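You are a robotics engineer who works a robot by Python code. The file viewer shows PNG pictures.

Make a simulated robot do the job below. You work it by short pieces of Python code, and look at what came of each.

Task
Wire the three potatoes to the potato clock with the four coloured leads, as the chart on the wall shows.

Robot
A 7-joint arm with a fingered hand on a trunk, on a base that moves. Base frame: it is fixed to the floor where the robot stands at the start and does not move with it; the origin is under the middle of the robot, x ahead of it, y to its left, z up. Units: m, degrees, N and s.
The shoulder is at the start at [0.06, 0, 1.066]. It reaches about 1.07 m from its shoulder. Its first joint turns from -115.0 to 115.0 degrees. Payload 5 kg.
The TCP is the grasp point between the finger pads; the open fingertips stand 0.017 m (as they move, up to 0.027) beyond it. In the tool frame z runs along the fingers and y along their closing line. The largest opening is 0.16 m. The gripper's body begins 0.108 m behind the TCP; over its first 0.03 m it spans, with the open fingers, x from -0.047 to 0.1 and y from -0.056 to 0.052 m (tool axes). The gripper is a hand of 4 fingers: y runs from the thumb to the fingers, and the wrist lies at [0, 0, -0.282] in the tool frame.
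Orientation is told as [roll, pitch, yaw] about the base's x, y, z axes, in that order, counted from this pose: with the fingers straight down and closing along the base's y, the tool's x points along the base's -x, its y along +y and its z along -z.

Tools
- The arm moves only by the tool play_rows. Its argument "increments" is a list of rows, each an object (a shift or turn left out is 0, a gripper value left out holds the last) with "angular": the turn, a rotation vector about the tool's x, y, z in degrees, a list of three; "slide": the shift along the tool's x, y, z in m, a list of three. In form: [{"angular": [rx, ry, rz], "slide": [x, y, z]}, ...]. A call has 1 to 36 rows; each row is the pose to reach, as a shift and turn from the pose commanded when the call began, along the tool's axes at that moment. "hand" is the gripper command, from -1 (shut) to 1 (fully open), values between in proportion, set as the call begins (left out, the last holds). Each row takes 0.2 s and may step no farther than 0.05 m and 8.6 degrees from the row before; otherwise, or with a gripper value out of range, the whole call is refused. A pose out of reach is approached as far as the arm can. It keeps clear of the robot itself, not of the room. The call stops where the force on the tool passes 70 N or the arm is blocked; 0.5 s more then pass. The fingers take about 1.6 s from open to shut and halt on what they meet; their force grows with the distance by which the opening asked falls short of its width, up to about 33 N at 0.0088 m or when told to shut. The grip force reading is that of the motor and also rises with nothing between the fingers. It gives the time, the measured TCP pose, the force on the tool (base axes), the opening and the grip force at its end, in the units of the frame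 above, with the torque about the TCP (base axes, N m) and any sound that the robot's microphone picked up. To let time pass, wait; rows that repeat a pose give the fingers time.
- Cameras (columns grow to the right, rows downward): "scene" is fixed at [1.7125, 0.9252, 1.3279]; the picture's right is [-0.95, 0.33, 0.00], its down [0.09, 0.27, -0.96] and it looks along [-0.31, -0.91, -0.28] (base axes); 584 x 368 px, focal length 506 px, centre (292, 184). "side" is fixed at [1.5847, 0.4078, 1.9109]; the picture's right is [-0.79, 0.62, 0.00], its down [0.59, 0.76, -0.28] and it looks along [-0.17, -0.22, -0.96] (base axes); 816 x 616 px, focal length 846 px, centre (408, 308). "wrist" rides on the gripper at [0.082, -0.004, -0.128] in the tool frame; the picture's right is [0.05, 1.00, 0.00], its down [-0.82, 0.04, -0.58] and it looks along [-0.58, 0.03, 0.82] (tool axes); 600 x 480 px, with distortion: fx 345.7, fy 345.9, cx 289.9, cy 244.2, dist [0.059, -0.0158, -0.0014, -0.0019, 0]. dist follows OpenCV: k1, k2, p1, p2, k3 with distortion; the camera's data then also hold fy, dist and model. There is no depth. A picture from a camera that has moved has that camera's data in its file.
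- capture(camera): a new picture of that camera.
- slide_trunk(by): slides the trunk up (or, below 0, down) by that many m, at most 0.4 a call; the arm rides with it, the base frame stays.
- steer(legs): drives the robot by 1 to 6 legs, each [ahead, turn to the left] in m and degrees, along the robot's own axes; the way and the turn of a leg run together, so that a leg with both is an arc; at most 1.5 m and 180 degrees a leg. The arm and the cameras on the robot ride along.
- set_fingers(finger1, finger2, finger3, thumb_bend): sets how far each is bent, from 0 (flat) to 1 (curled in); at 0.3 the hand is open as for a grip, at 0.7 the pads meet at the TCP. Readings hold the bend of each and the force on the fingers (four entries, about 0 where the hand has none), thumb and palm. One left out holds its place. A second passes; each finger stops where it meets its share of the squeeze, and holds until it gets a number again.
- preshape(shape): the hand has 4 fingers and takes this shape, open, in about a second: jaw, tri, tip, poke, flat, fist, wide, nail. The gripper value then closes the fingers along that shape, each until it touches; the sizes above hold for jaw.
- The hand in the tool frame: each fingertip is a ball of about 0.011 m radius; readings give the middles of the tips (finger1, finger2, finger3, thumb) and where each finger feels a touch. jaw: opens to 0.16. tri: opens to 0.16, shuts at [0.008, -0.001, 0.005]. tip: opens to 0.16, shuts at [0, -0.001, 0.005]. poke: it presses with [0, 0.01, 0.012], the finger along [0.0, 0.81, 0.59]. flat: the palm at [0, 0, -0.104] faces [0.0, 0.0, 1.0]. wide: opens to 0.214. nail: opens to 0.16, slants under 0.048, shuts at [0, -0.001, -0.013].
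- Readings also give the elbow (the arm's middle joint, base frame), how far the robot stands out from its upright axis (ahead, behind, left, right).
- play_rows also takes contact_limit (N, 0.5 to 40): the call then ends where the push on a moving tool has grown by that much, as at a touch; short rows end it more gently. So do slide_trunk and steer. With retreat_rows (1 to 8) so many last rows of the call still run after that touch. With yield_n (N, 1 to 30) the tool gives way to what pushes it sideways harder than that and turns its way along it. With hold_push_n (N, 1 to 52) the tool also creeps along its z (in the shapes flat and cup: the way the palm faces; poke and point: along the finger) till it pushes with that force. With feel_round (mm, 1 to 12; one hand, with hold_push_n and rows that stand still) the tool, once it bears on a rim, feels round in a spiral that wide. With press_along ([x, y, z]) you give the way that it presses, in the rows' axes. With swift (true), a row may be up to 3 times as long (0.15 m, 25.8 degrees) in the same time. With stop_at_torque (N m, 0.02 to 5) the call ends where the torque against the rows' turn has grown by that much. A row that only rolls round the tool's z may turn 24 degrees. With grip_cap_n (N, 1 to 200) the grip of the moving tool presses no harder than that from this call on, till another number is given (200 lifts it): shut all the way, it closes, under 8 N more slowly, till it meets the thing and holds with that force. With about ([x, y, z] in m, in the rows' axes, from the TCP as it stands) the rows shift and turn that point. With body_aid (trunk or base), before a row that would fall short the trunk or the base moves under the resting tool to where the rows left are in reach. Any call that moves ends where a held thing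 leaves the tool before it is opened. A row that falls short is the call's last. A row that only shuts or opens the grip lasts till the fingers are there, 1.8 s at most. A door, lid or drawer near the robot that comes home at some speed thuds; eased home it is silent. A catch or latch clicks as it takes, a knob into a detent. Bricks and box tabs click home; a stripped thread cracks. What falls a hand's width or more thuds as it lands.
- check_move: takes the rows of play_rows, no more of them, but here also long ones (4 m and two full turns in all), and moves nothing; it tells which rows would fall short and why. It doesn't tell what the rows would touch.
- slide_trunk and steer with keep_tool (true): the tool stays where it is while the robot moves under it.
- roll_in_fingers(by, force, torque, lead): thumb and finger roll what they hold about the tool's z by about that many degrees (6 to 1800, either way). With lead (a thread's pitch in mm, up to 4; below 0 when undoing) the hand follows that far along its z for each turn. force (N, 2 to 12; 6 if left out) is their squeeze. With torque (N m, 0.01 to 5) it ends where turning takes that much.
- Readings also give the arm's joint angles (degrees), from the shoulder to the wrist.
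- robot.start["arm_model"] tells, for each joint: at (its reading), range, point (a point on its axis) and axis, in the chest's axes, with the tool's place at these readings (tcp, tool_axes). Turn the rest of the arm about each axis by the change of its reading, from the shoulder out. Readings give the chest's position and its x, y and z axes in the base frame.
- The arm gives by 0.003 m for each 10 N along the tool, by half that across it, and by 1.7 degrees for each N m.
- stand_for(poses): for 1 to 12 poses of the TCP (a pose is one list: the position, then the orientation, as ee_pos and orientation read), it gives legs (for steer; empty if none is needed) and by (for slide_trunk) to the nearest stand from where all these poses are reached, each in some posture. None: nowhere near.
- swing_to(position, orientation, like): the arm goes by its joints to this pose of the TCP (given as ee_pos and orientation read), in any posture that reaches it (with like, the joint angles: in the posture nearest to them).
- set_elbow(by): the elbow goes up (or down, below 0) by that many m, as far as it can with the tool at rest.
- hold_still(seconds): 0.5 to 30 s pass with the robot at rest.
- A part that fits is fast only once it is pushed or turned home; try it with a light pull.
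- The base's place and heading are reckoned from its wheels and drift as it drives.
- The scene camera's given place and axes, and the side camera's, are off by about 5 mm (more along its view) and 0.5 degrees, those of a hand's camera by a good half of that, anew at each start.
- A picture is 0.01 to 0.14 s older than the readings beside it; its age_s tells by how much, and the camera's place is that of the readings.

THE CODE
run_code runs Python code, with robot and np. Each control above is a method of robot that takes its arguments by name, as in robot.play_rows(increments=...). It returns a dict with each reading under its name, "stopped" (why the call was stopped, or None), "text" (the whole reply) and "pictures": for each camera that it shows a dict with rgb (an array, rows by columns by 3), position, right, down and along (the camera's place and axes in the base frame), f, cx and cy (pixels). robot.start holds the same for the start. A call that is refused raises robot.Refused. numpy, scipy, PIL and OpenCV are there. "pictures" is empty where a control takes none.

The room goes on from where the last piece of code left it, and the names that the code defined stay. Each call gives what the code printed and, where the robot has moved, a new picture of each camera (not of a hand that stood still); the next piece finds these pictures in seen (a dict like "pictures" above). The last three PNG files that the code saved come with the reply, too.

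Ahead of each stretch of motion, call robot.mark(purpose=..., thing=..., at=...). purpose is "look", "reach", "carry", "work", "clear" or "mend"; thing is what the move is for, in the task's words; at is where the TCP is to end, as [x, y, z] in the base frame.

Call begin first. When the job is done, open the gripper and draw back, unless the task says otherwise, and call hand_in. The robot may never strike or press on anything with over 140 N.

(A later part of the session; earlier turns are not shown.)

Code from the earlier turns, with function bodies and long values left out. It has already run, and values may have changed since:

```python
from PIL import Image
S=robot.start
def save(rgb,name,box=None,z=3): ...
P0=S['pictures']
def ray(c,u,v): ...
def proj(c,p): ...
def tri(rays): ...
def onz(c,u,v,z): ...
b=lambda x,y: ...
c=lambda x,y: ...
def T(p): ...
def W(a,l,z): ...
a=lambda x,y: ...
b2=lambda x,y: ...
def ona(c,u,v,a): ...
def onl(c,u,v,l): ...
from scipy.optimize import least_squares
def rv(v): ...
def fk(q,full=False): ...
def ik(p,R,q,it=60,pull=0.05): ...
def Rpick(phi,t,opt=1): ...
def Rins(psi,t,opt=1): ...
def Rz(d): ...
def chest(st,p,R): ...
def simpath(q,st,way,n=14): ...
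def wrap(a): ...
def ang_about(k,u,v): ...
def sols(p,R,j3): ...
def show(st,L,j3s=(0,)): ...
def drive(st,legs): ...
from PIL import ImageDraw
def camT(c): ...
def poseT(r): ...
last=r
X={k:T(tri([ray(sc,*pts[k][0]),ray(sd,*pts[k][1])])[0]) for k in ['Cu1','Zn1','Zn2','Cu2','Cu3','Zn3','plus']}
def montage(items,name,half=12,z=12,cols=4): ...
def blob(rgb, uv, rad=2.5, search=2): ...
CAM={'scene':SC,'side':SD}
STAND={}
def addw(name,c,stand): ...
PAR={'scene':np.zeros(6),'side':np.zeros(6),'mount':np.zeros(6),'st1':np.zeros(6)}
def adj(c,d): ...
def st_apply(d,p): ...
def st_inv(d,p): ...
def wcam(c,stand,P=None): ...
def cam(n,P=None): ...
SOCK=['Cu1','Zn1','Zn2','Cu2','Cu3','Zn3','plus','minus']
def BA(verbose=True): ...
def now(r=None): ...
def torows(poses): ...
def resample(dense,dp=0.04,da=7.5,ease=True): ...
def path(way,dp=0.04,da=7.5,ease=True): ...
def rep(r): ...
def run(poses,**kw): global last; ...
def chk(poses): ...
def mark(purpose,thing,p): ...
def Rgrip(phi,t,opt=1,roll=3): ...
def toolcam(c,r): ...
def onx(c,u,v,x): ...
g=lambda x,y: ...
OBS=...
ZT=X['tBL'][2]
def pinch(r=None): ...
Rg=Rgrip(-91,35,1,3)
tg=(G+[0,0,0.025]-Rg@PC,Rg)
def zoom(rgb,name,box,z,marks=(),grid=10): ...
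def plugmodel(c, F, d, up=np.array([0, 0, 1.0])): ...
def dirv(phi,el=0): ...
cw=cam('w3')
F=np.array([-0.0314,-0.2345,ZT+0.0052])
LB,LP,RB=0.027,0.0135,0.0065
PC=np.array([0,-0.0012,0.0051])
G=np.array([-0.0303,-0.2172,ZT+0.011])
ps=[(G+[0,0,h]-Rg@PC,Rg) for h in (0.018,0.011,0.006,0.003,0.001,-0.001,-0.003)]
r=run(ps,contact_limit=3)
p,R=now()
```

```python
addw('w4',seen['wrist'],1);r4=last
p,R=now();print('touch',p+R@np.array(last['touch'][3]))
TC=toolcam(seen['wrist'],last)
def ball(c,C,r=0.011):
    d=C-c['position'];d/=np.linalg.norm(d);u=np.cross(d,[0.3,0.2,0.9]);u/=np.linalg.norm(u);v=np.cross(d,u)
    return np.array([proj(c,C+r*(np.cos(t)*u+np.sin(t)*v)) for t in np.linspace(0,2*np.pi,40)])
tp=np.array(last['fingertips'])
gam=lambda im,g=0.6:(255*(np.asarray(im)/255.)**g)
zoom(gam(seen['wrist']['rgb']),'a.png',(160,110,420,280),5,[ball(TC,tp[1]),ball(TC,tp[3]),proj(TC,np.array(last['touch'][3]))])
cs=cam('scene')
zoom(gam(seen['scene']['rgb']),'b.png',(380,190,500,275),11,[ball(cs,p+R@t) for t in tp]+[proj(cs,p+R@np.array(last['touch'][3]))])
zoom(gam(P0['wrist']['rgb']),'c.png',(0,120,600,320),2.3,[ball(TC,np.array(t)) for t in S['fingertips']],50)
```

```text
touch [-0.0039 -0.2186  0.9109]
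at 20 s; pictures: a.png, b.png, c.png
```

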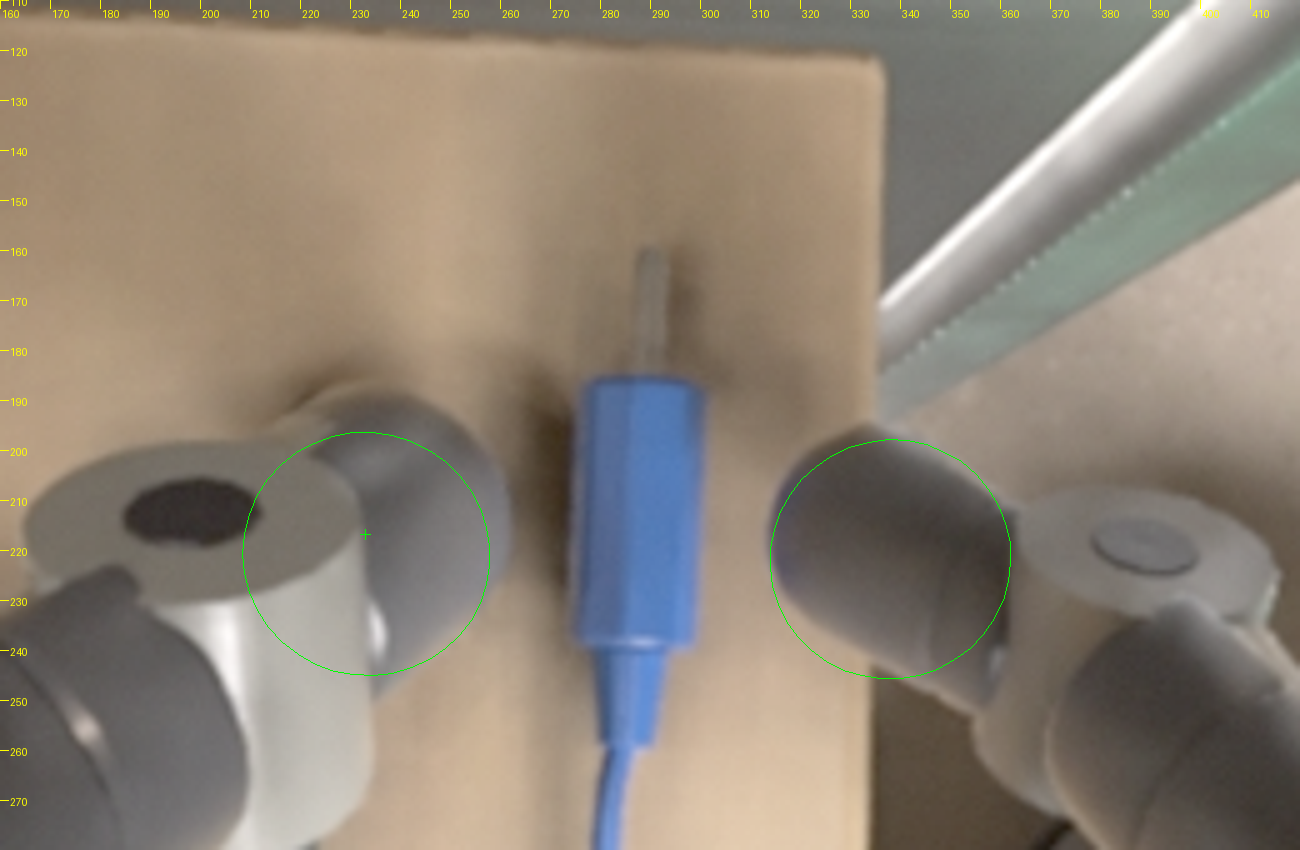

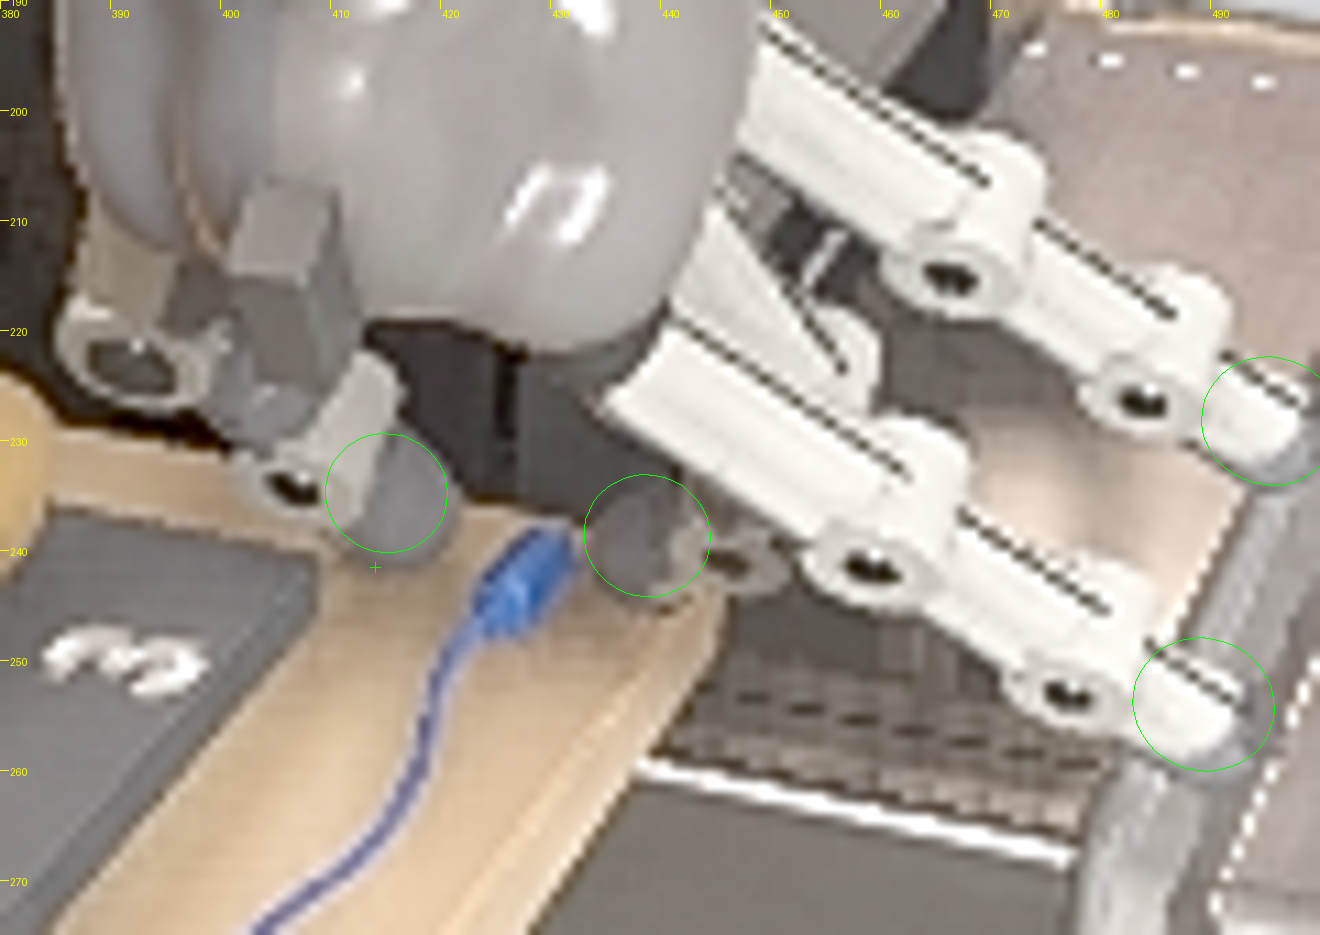

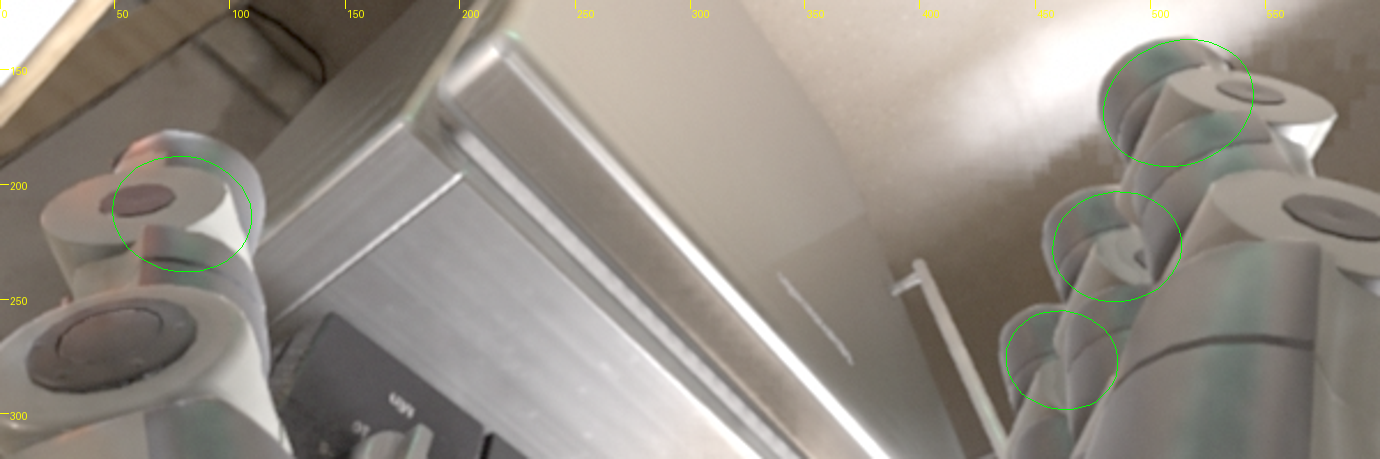

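```python
zoom(gam(CAM['w2']['rgb']),'a.png',(265,90,325,190),10)
F=np.array([-0.0305,-0.2345,ZT+0.0056])
zoom(gam(seen['scene']['rgb']),'b.png',(400,222,455,262),22,plugmodel(cs,F,dirv(-91))+[ball(cs,p+R@t) for t in tp]+[proj(cs,X['boardFR']),proj(cs,X['tabFR'])],5)
for nm,o in {'tip':[(287.3,119.2),(283.6,166.5),(290.2,158.5)],'rear':[(285.6,166),(280,241.7),(286.9,239.7)],'corner':[(315.1,98.4),(327.5,131.5),(336.5,121.6)]}.items():
    print(nm,tri([ray(cam(n),*uv) for n,uv in zip(('w2','w3','w4'),o)]))
print(robot.hold_still(seconds=0.5)['text'] if False else '')
```

```text
tip (array([-0.0315, -0.2489,  0.9084]), [0.00019037168006470659, 0.000685974635421391, 0.0006711049623405623])
rear (array([-0.0306, -0.2076,  0.913 ]), [0.00022938259425593602, 0.0006284593722095554, 0.000432354306733216])
corner (array([-0.0568, -0.2718,  0.8992]), [0.00025648924116028325, 0.0006596321783597658, 0.0006751842969240166])
at 20 s; pictures: a.png, b.png
```

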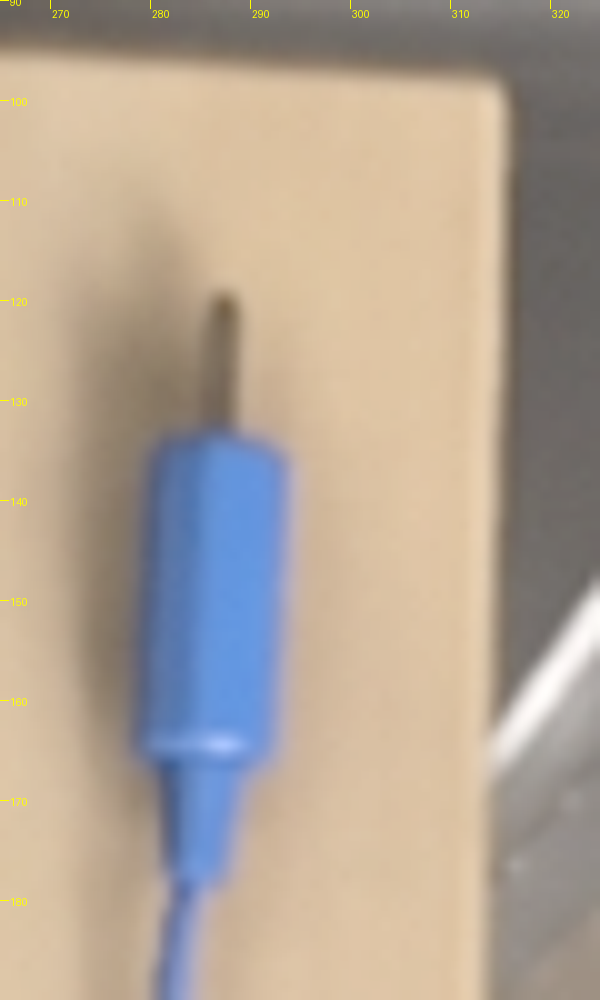

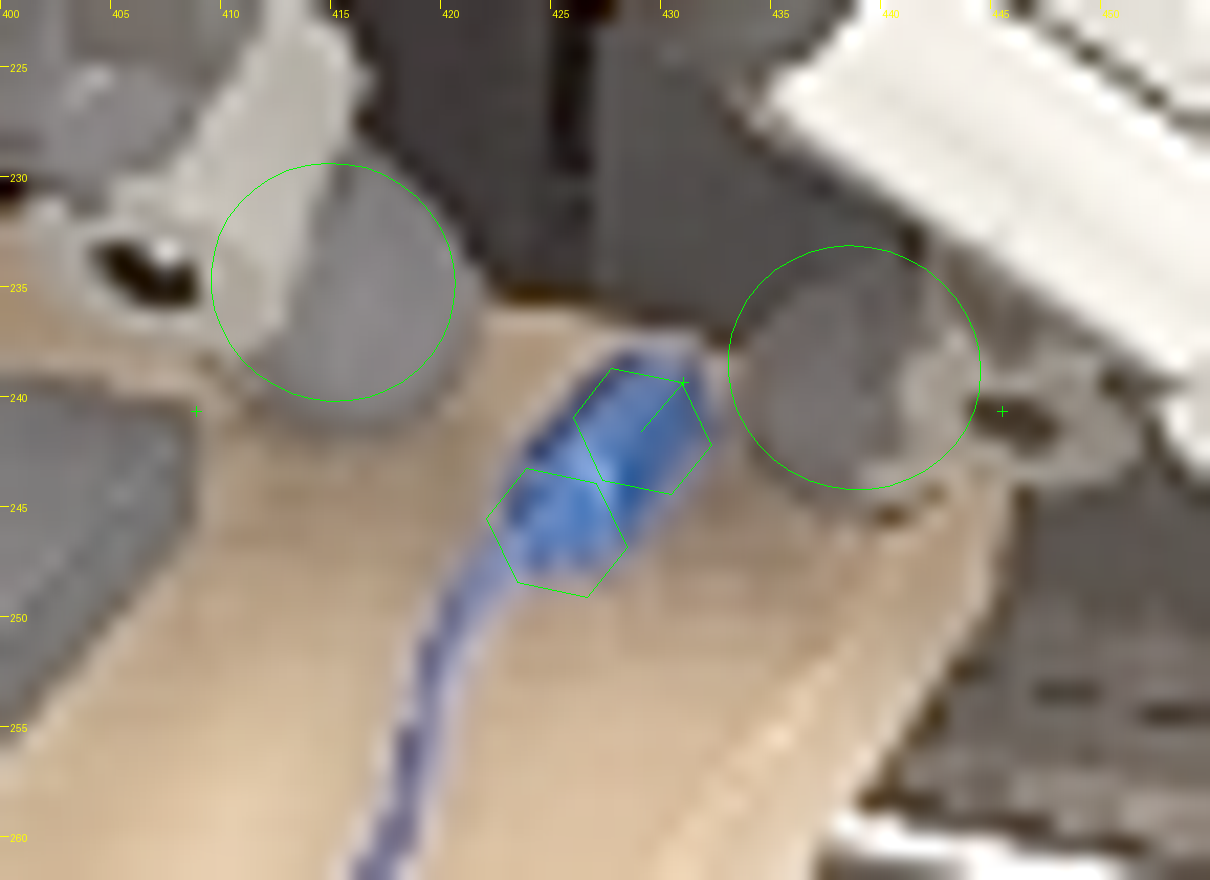

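```python
for i in range(4):
    r=robot.capture(camera='wrist');print({k:r.get(k) for k in('clock','touch','finger forces','wrist_force','fingertips')})
print(r['text'])
```

```text
{'clock': None, 'touch': None, 'finger forces': None, 'wrist_force': None, 'fingertips': None}
{'clock': None, 'touch': None, 'finger forces': None, 'wrist_force': None, 'fingertips': None}
{'clock': None, 'touch': None, 'finger forces': None, 'wrist_force': None, 'fingertips': None}
{'clock': None, 'touch': None, 'finger forces': None, 'wrist_force': None, 'fingertips': None}
taken
at 20 s; pictures: none, as the robot has not moved
```

```python
r=robot.hold_still(seconds=0.5);last=r;print(r['text'])
```

```text
clock: 20.9
ee_pos: [1.1405, 0.1156, 0.9324]
orientation: [3.5, 34.7, 42.3]
wrist_force: [0.1, 0.0, 1.8]
mean force: [-0.09, 0.07, 0.91]
moment: [0.02, 0.02, -0.02]
gripper_width: 0.0238
grasp_force: 0.0
shape: tip
bend: [0.01, 0.64, 0.01, 0.64]
finger forces: [0.0, 0.0, 0.0, 0.0, 0.6, 0.1]
fingertips: [[0.0291, 0.1249, -0.0145], [-0.0001, 0.0224, 0.0061], [-0.03, 0.1248, -0.0146], [-0.0008, -0.0253, 0.0041]]
touch: [-, -, -, [-0.0077, -0.0275, 0.0194]]
joint angles: [29.0, 47.5, -11.7, 107.3, -66.9, 35.2, -154.8]
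elbow: [1.2355, 0.4222, 1.496]
trunk travel left (down, up): [-0.873, 0.117]
robot x, y, heading: [1.0331, 0.7233, -30.5]
stands out: [0.523, 0.302, 0.345, 0.502]
chest position: [1.0316, 0.7223, 1.264]
chest axes: [[0.8638, -0.5039, 0.0], [0.5039, 0.8638, 0.0001], [0.0, -0.0001, 1.0]]
at 21 s; pictures: scene, wrist, side
```

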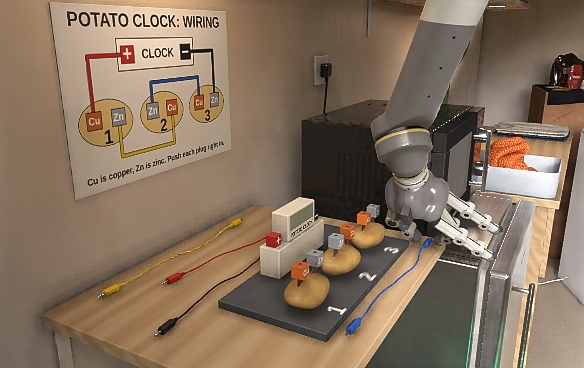

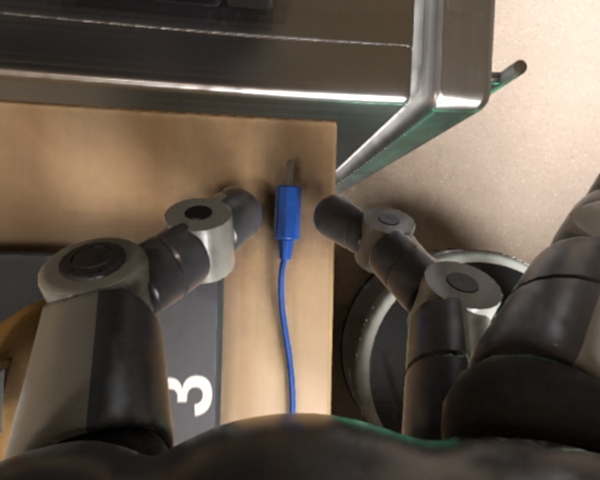

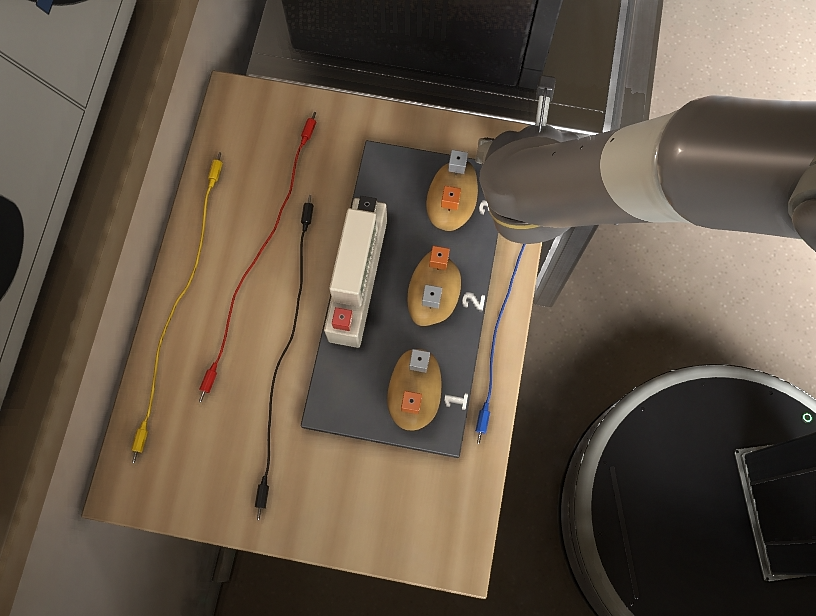

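```python
ZT=0.911
Rg=Rgrip(-91,35,1,-0.5)
G=np.array([-0.0303,-0.2172,ZT+0.0148])
ps=path([(G-Rg@PC,Rg)])
r=run(ps,hand=-0.78)
p,R=now();print(p+R@pinch(),[round((p+R@np.array(t))[2],4) for t in last['fingertips']])
```

```text
stop None | p [-0.0326 -0.2141  0.9318] | F [-1.6939  0.9491  5.4   ] | w 0.0164 g 0.0 | ff [0.0, 0.3, 0.0, 0.1, 3.7, 0.0] | q [26.9, 47.2, -14.5, 109.8, -69.9, 30.3, -146.8]
   tips [[0.0298, 0.122, -0.0121], [0.0002, 0.0216, 0.0073], [-0.0294, 0.1216, -0.0134], [0.0, -0.0206, 0.004]] {'touch': [None, None, None, [-0.0072, -0.0222, 0.019]], "joints allow a turn about the tool's z of": [360.0, -30.0]}
[-0.0331 -0.2174  0.9272] [np.float64(0.9582), np.float64(0.9258), np.float64(0.9251), np.float64(0.9286)]
at 22 s; pictures: scene, wrist, side
```

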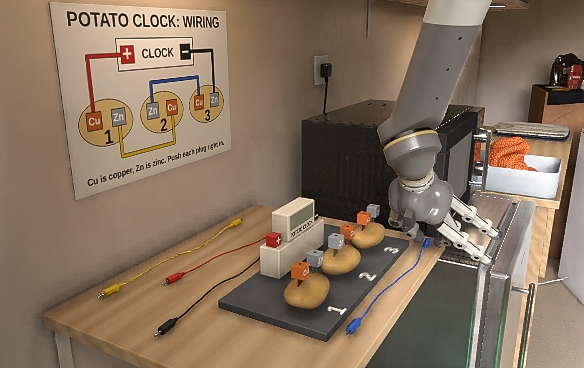

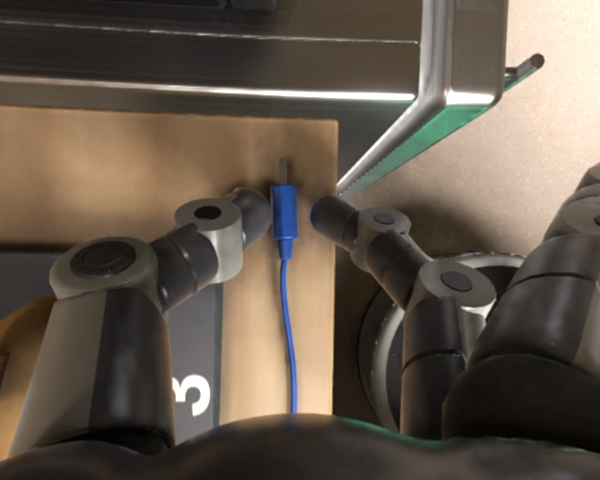

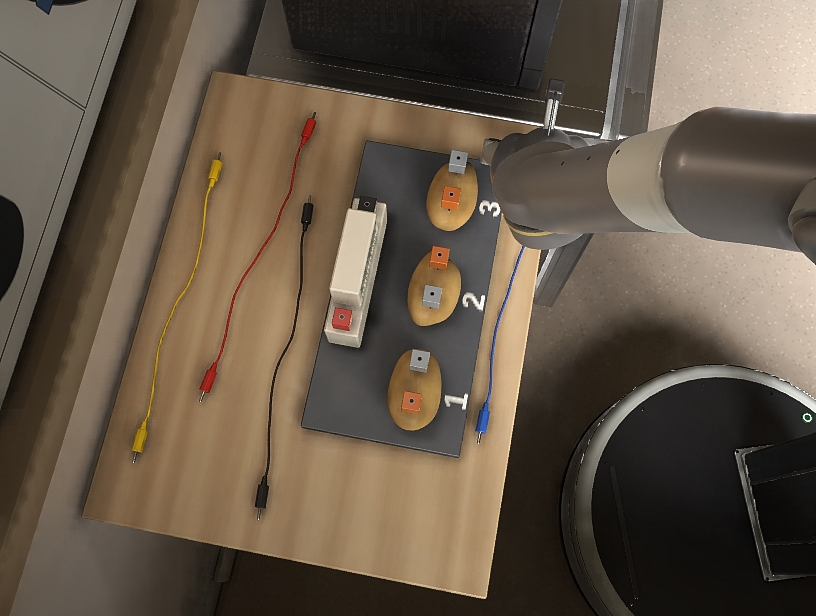

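```python
mark('reach','right plug of the blue lead',now()[0])
p,R=now()
ps=[(p+[0.002,0,0.0004],R)]*3
r=run(ps,hand=-1,grip_cap_n=12)
p,R=now();print(p+R@pinch(),[round((p+R@np.array(t))[2],4) for t in last['fingertips']])
```

```text
stop None | p [-0.0296 -0.2156  0.9314] | F [-0.4701 -0.386   2.7   ] | w 0.0027 g 4.6 | ff [0.1, 3.4, 0.0, 0.1, 3.5, 0.0] | q [26.9, 47.3, -14.5, 109.5, -69.9, 30.3, -146.7]
   tips [[0.0293, 0.1193, -0.0108], [0.0002, 0.0105, 0.0055], [-0.0298, 0.1202, -0.0112], [-0.0007, -0.014, 0.004]] {'mean force': [0.73, -0.57, 3.5], 'touch': [None, [-0.0032, 0.0031, 0.0091], None, [-0.0029, -0.0056, 0.0095]], "joints allow a turn about the tool's z of": [360.0, -30.0]}
[-0.0278 -0.2182  0.9274] [np.float64(0.9563), np.float64(0.9269), np.float64(0.9225), np.float64(0.9278)]
at 23 s; pictures: scene, wrist, side
```

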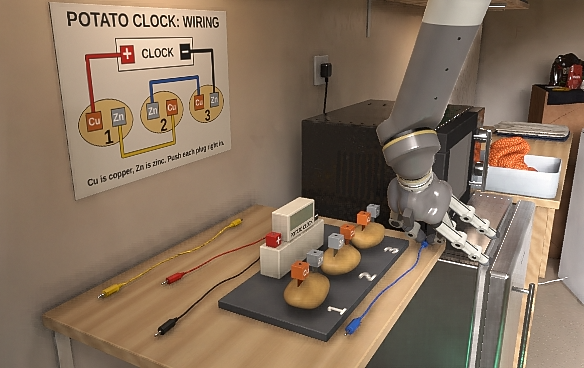

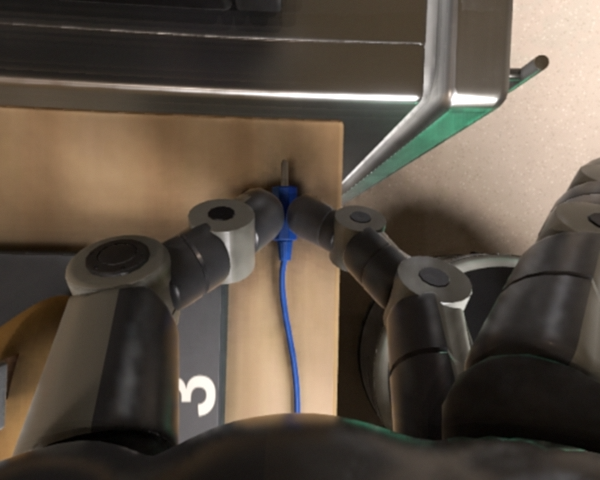

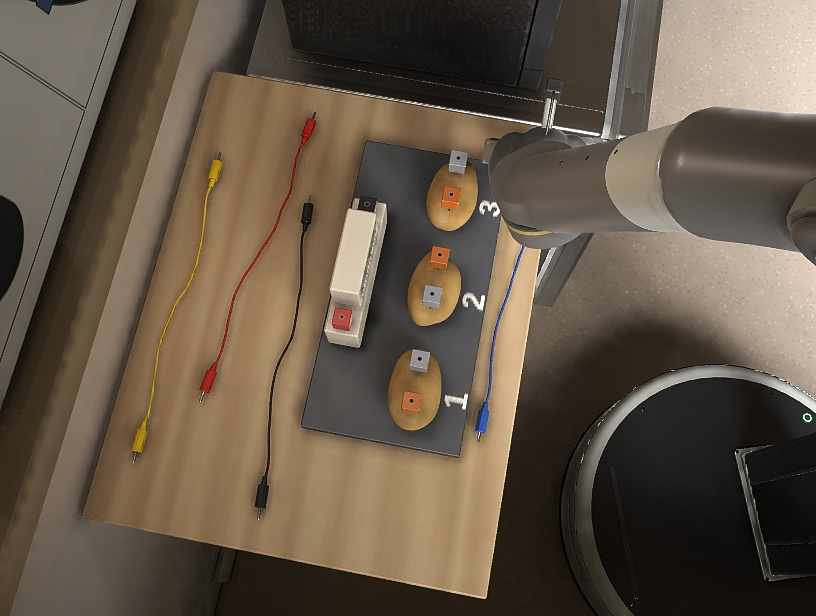

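```python
addw('w5',seen['wrist'],1)
p,R=now()
mark('carry','right plug of the blue lead',p+[0,0,0.03])
ps=[(p+[0,0,h],R) for h in (0.0,0.003,0.009,0.017,0.025,0.03)]
r=run(ps)
zoom(gam(r['pictures']['wrist']['rgb']) if 'wrist' in r['pictures'] else gam(robot.capture(camera='wrist')['pictures']['wrist']['rgb']),'a.png',(220,140,360,290),7)
```

```text
stop stopped in row 5: the held thing left the tool; the commanded pose is now the measured one | p [-0.0288 -0.2154  0.944 ] | F [ 0.1126  0.4328 -0.8   ] | w 0.0 g 11.0 | ff [0.0, 0.1, 0.1, 0.1, 0.0, 0.1] | q [27.4, 45.6, -13.9, 109.9, -69.1, 31.4, -149.0]
   tips [[0.0302, 0.1093, -0.0017], [0.0002, 0.0057, 0.0053], [-0.0298, 0.1099, -0.0029], [0.0003, -0.0106, 0.003]] {"joints allow a turn about the tool's z of": [360.0, -20.0], 'stopped in row 5': 'the held thing left the tool; the commanded pose is now the measured one'}
at 25 s; pictures: scene, wrist, side, a.png
```

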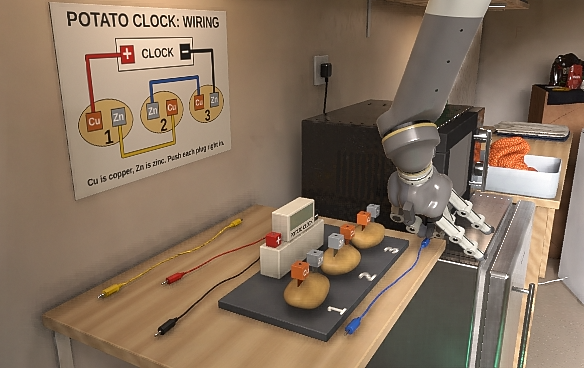

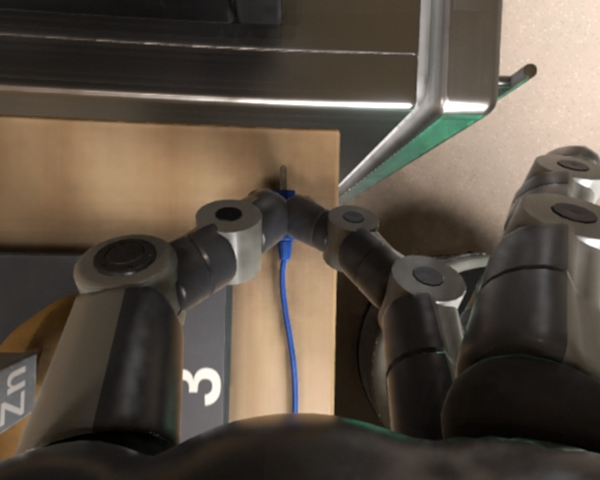

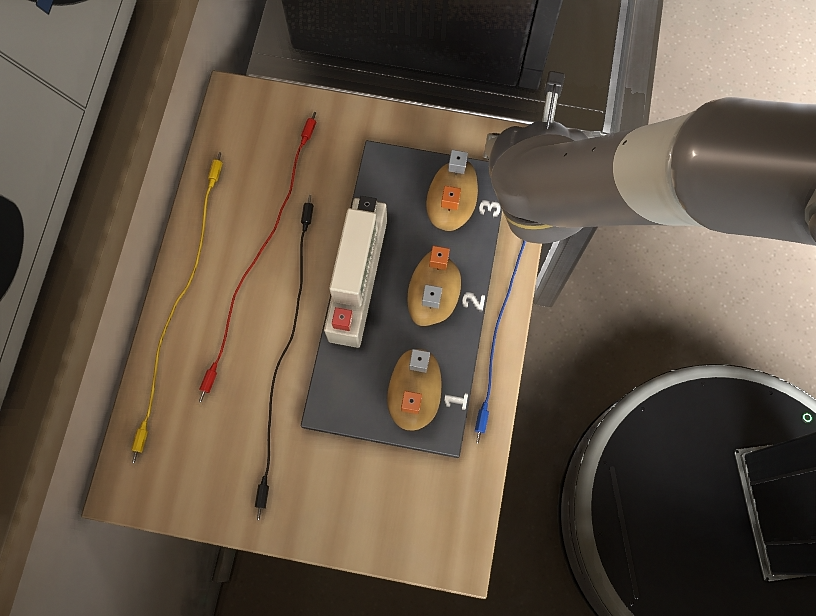

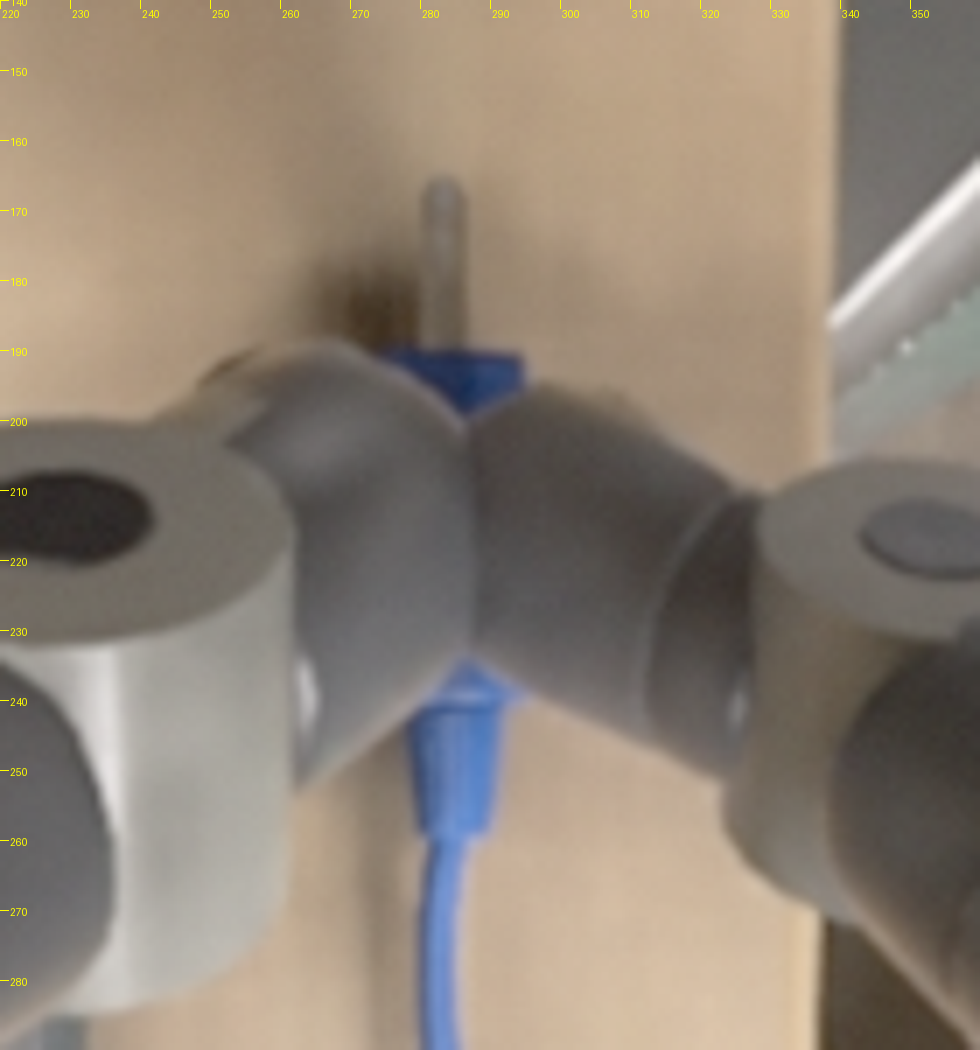

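```python
tg=(np.array([-0.04,-0.215,1.02]),Rgrip(-91,15,1,0))
mark('mend','right plug of the blue lead',tg[0])
r=run(path([tg]))
last=robot.preshape(shape='nail');rep(last)
```

```text
stop None | p [-0.0383 -0.2151  1.0025] | F [ 0.2164 -0.0563 -0.6   ] | w 0.0 g 12.4 | ff [0.0, 0.0, 0.0, 0.0, 0.1, 0.0] | q [85.2, 47.7, 50.3, 107.8, -90.3, 64.1, -172.3]
   tips [[0.0299, 0.0938, 0.0039], [0.0002, 0.0057, 0.0053], [-0.0299, 0.0936, 0.0043], [0.0003, -0.0106, 0.003]] {'out of reach, approached as far as the arm can': 'row 4 (row 4: joint 7 at its end (1 is at the shoulder); short by 0.008 m and 2.0 degrees)', "joints allow a turn about the tool's z of": [340.0, 0.0]}
stop None | p [-0.0384 -0.2152  1.0025] | F [-0.4131 -1.2326 -0.2   ] | w 0.16 g 0.0 | ff [0.0, 0.0, 0.0, 0.0, 0.1, 0.0] | q [85.2, 47.7, 50.3, 107.8, -90.3, 64.1, -172.3]
   tips [[0.03, 0.122, -0.013], [0.0, 0.0878, 0.0078], [-0.0303, 0.119, -0.0097], [0.0003, -0.0835, 0.0076]] {}
at 28 s; pictures: scene, wrist, side
```

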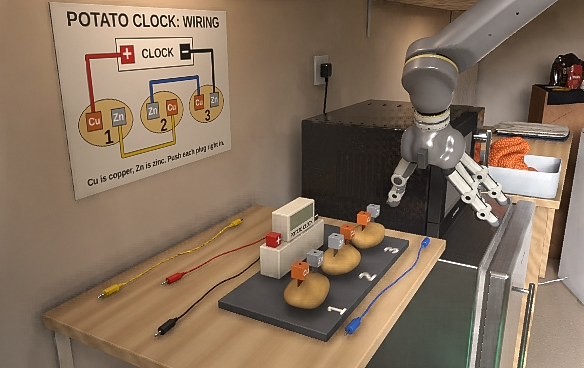

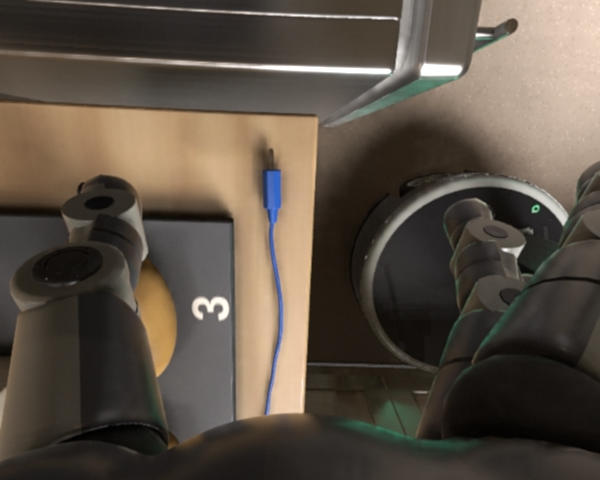

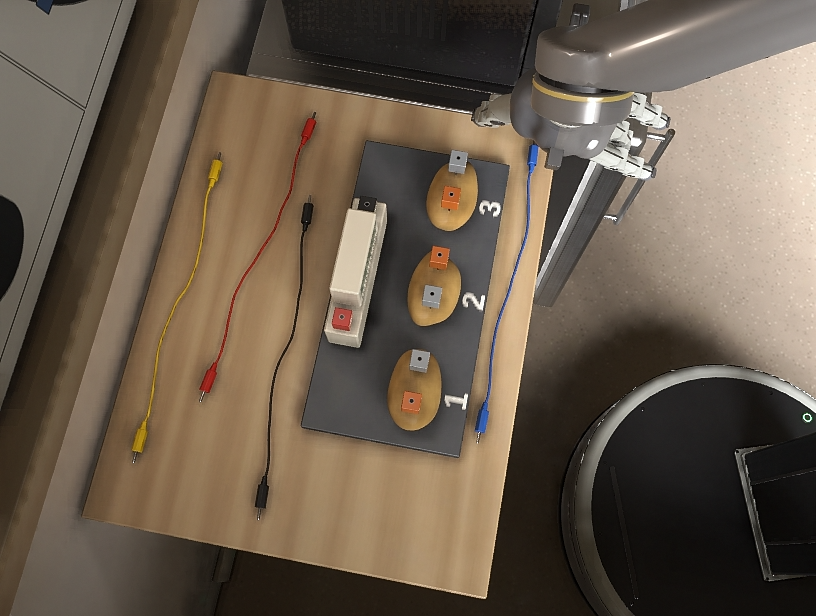

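```python
last=robot.play_rows(increments=[{'slide':[0,0,0]}],hand=-0.72);rep(last);print(last['bend'])
p,R=now();tp=np.array(last['fingertips']);pw=robot.capture(camera='wrist')['pictures']['wrist'];psn=robot.capture(camera='scene')['pictures']['scene']
TC=toolcam(pw,last)
zoom(gam(pw['rgb']),'a.png',(130,140,470,340),4,[ball(TC,tp[1]),ball(TC,tp[3],0.0125)])
zoom(gam(psn['rgb']),'b.png',(385,130,515,235),10,[ball(cs,p+R@t) for t in tp])
```

```text
stop None | p [-0.0384 -0.2152  1.0025] | F [-0.367   0.1879  0.5   ] | w 0.0225 g 0.1 | ff [0.0, 0.1, 0.1, 0.1, 0.1, 0.0] | q [85.2, 47.7, 50.3, 107.8, -90.3, 64.1, -172.3]
   tips [[0.0304, 0.1199, -0.0115], [-0.0001, 0.0211, -0.0119], [-0.03, 0.1235, -0.0152], [-0.0003, -0.0252, -0.0142]] {'mean force': [-0.03, -0.06, 0.08], "joints allow a turn about the tool's z of": [340.0, 0.0]}
[0.04, 0.7, 0.02, 0.54]
at 31 s; pictures: scene, wrist, side, a.png, b.png
```

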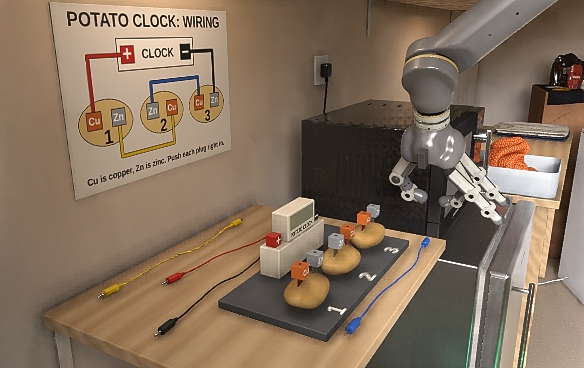

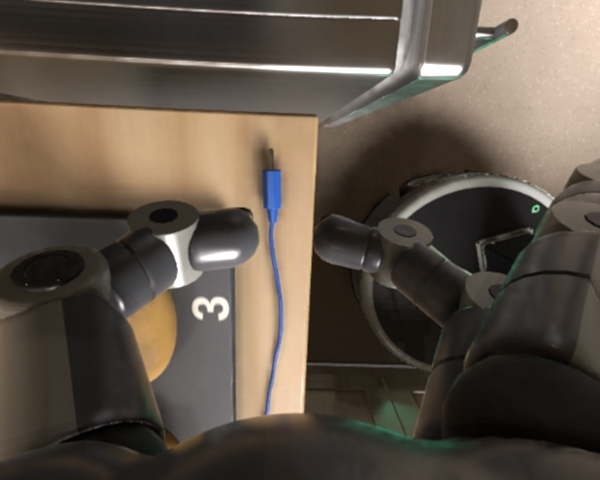

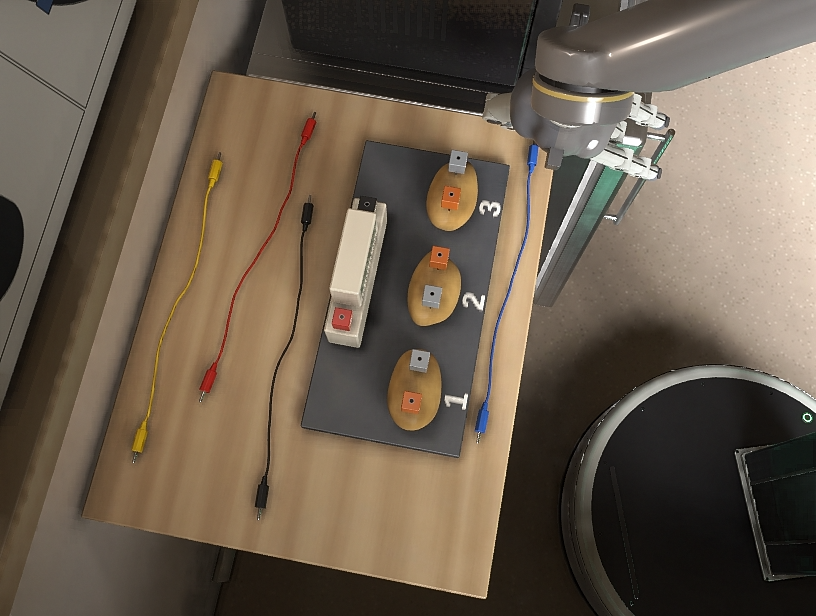

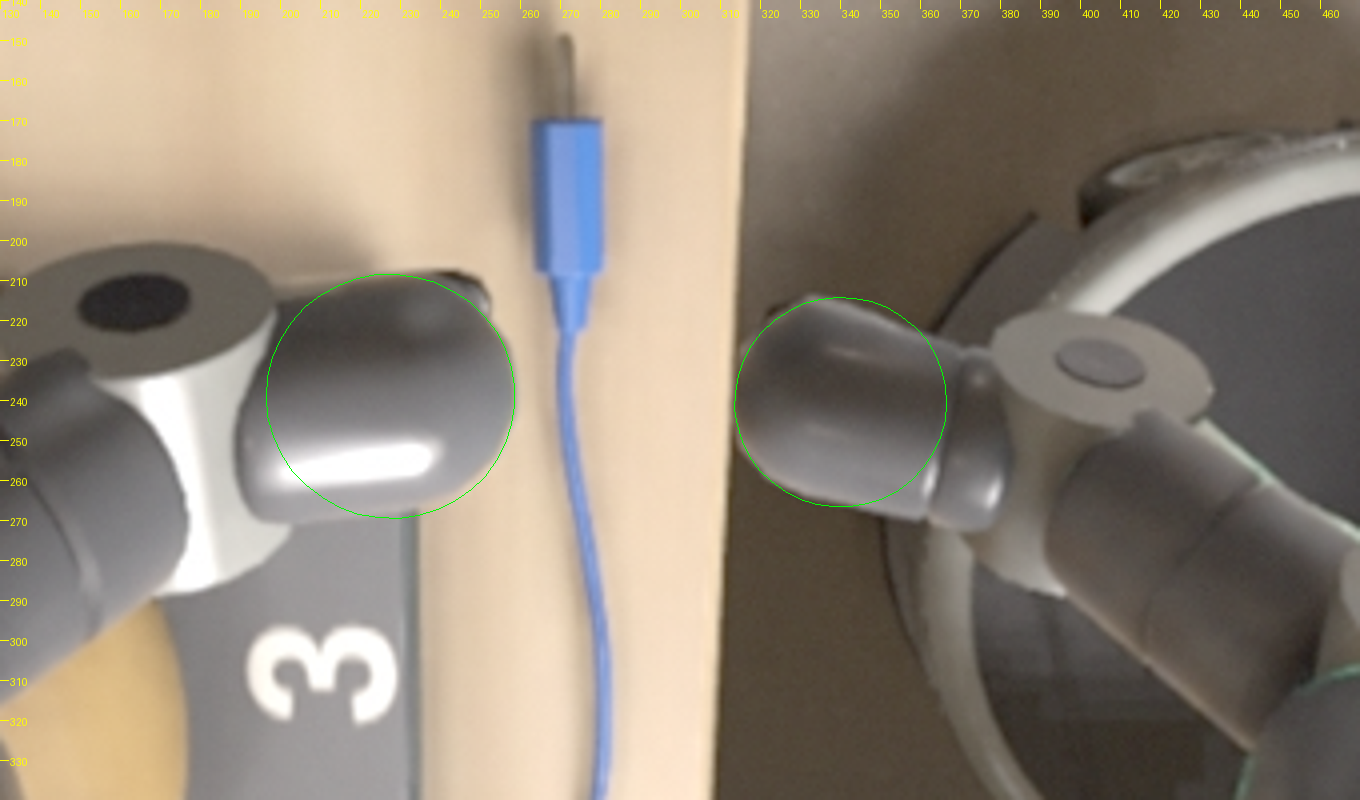

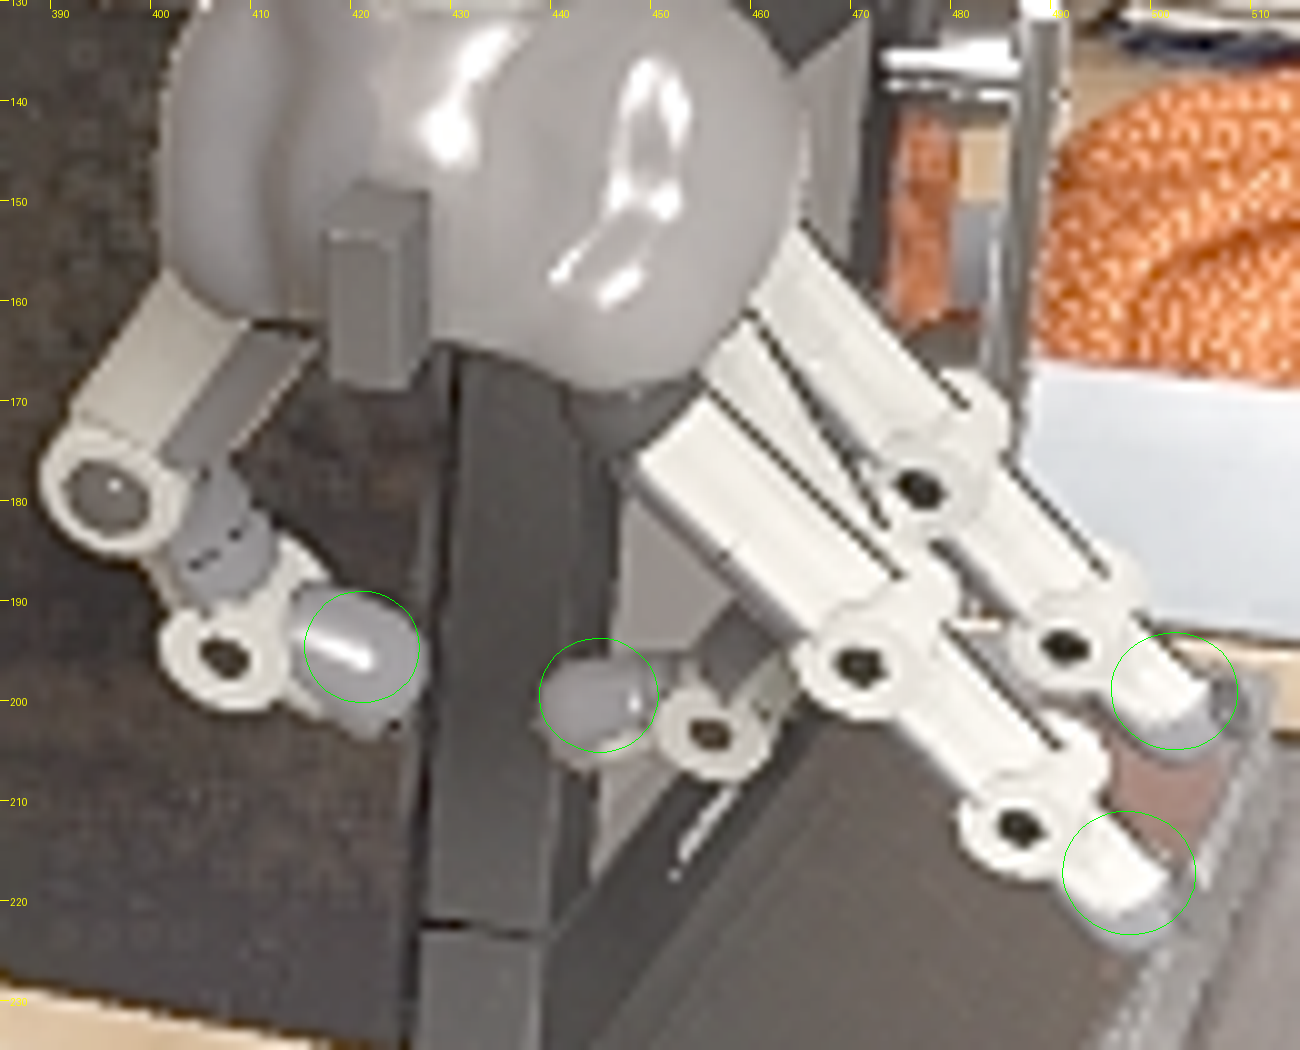

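```python
addw('w6',pw,1)
# refit with the table height as felt
OBS+=[('w3','tabFR',np.array([327.5,131.5]),0.8),('w4','tabFR',np.array([336.5,121.6]),0.8),('w6','tabFR',np.array([318.3,116.3]),0.8),('w6','boardFR',np.array([233.2,218.3]),0.8)]
for n,uv in zip(('w2','w3','w4'),[(287.3,119.2),(283.6,166.5),(290.2,158.5)]): OBS.append((n,'bRtip',np.array(uv),0.5))
X['bRtip']=np.array([-0.0315,-0.248,0.9166])
ZFIX={'bRtip':(0.9168,0.0007),'tBL':(0.9112,0.001)}
TOBS=[('scene',poseT(r4),np.array(r4['fingertips'][1]),np.array([438.7,239.5]),0.6,1),('scene',poseT(last),tp[3],np.array([421.2,195.3]),0.6,1),('scene',poseT(last),tp[1],np.array([444.9,200.7]),0.6,1)]
MOBS=[(tp[1],np.array([339.8,240.0]),0.7),(tp[3],np.array([227.5,238.3]),0.7)]
pr,Rr=poseT(last);cc=camT(pw);TC0=dict(cc);TC0['position']=Rr.T@(cc['position']-pr)
for k in('right','down','along'):TC0[k]=Rr.T@cc[k]
def BA(verbose=True):
    for n in STAND: PAR.setdefault(n,np.zeros(6))
    pk=[k for k in PAR if k not in STAND or any(o[0]==k for o in OBS)];xk=sorted({o[1] for o in OBS})
    def un(v): return {k:v[6*i:6*i+6] for i,k in enumerate(pk)},{k:v[6*len(pk)+3*i:6*len(pk)+3*i+3] for i,k in enumerate(xk)}
    d=np.radians;cn={o[0] for o in OBS}
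    def f(v):
        P,Y=un(v);C={n:cam(n,P) for n in cn};e=[(proj(C[n],Y[k])-uv)/s for n,k,uv,s in OBS]
        for k in pk:
            sg={'scene':[.004,.004,.008]+[d(.4)]*3,'side':[.004,.004,.008]+[d(.4)]*3,'mount':[.0025,.0025,.005]+[d(.3)]*3}.get(k)
            if sg is None: sg=[.03,.03,.0003,d(.03),d(.03),d(2)] if k.startswith('st') else [.0006]*3+[d(.08)]*3
            e.append(P[k]/np.array(sg))
        zs=np.array([Y[k][2] for k in SOCK[:6]]);e.append((zs-zs.mean())/0.0004)
        for g in(['boardFL','boardBL','boardFR'],['tBL','tBR','tFL','tabFR'],['clkTopFL','clkTopBL','clkTopFR'],['plus','minus']):
            zs=np.array([Y[k][2] for k in g]);e.append((zs-zs.mean())/0.0006)
        e.append([(Y[k][2]-z)/s for k,(z,s) in ZFIX.items()])
        for n,(p_,R_),t,uv,s,st in TOBS: e.append((proj(C[n],st_apply(P['st%d'%st],p_+R_@t))-uv)/s)
        tc=adj(TC0,P['mount'])
        for t,uv,s in MOBS: e.append((proj(tc,t)-uv)/s)
        return np.concatenate(e)
    v0=np.concatenate([PAR[k] for k in pk]+[X[k] for k in xk]);s=least_squares(f,v0,x_scale=0.01,loss='soft_l1',f_scale=2,max_nfev=15)
    P,Y=un(s.x);PAR.update(P);X.update(Y)
    if verbose:
        for k in pk:print(k,np.round(P[k][:3]*1000,1),np.round(np.degrees(P[k][3:]),2))
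        for k in xk:print(k,X[k])
    for n,k,uv,sg in OBS:
        e=proj(cam(n),X[k])-uv
        if np.linalg.norm(e)>2.5*sg:print('res',n,k,np.round(e,1))
BA()
for uv in[(271.2,148.5),(271.7,170),(272.2,208)]:print(onz(cam('w6'),*uv,0.9168))
```

```text
scene [-0.1  1.9  7. ] [-0.33 -0.03  0.23]
side [ 0.5  0.6 -2.6] [ 0.36  0.06 -0.06]
mount [-0.9  1.5 -2.4] [-0.23 -0.27 -0.08]
st1 [4.  8.7 0.1] [ 0.   -0.   -0.32]
w1 [-0.2 -0.  -0.2] [-0.02 -0.02 -0.01]
w2 [ 0.1 -0.4 -0.1] [0.03 0.01 0.01]
w3 [0.6 0.3 0.1] [-0.02  0.03  0.01]
w4 [-0.2  0.5  0.1] [-0.03 -0.01 -0.  ]
w6 [-0.7 -0.1 -0.3] [ 0.01 -0.05 -0.02]
Cu1 [0.066  0.1399 0.9974]
Cu2 [ 0.066  -0.0333  0.9973]
Cu3 [ 0.0659 -0.1103  0.9973]
Zn1 [0.0659 0.0917 0.9973]
Zn2 [0.066  0.0147 0.9974]
Zn3 [ 0.0658 -0.1583  0.9975]
bRtip [-0.0302 -0.2469  0.9168]
boardBL [0.1896 0.1796 0.9213]
boardFL [0.0015 0.1793 0.9217]
boardFR [ 0.0018 -0.1989  0.9211]
clkTopBL [0.1758 0.0402 1.027 ]
clkTopFL [0.1443 0.0394 1.0268]
clkTopFR [ 0.1453 -0.0578  1.027 ]
minus [ 0.1608 -0.0792  0.9982]
plus [0.1608 0.061  0.9987]
tBL [0.4146 0.3282 0.91  ]
tBR [ 0.4153 -0.2661  0.9098]
tFL [-0.0559  0.3278  0.9098]
tabFR [-0.0542 -0.268   0.9098]
[-0.0238 -0.2462  0.9168]
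[-0.0243 -0.2324  0.9168]
[-0.0251 -0.2068  0.9168]
at 31 s; pictures: none, as the robot has not moved
```

```python
ZT=0.911
Rg=Rgrip(-93,33,1,0)
PC=np.array([0,-0.002,0.0])
G=np.array([-0.0247,-0.2198,ZT+0.005])
tg=(G+[0,0,0.012]-Rg@PC,Rg)
ps=path([(tg[0]+[-0.004,-0.002,0.03],Rg),tg],dp=0.03);chk(ps)
mark('mend','right plug of the blue lead',G-Rg@PC)
r=run(ps)
p,R=now();print(p+R@PC)
```

```text
5 every row is in reach
fingertips at the last pose, as now bent (base frame): [[1.049, 0.192, 0.955], [1.131, 0.13, 0.939], [1.087, 0.229, 0.926], [1.16, 0.095, 0.941]]
stop None | p [-0.0279 -0.2198  0.9296] | F [0.2347 0.7245 0.5   ] | w 0.023 g 0.0 | ff [0.0, 0.1, 0.1, 0.1, 0.1, 0.1] | q [70.6, 55.0, 38.2, 107.0, -109.6, 68.9, -151.2]
   tips [[0.0306, 0.1256, -0.0151], [-0.0005, 0.0228, -0.0115], [-0.0291, 0.1245, -0.0147], [-0.0004, -0.024, -0.0138]] {"joints allow a turn about the tool's z of": [350.0, -20.0]}
[-0.0259 -0.2199  0.9296]
at 33 s; pictures: scene, wrist, side
```

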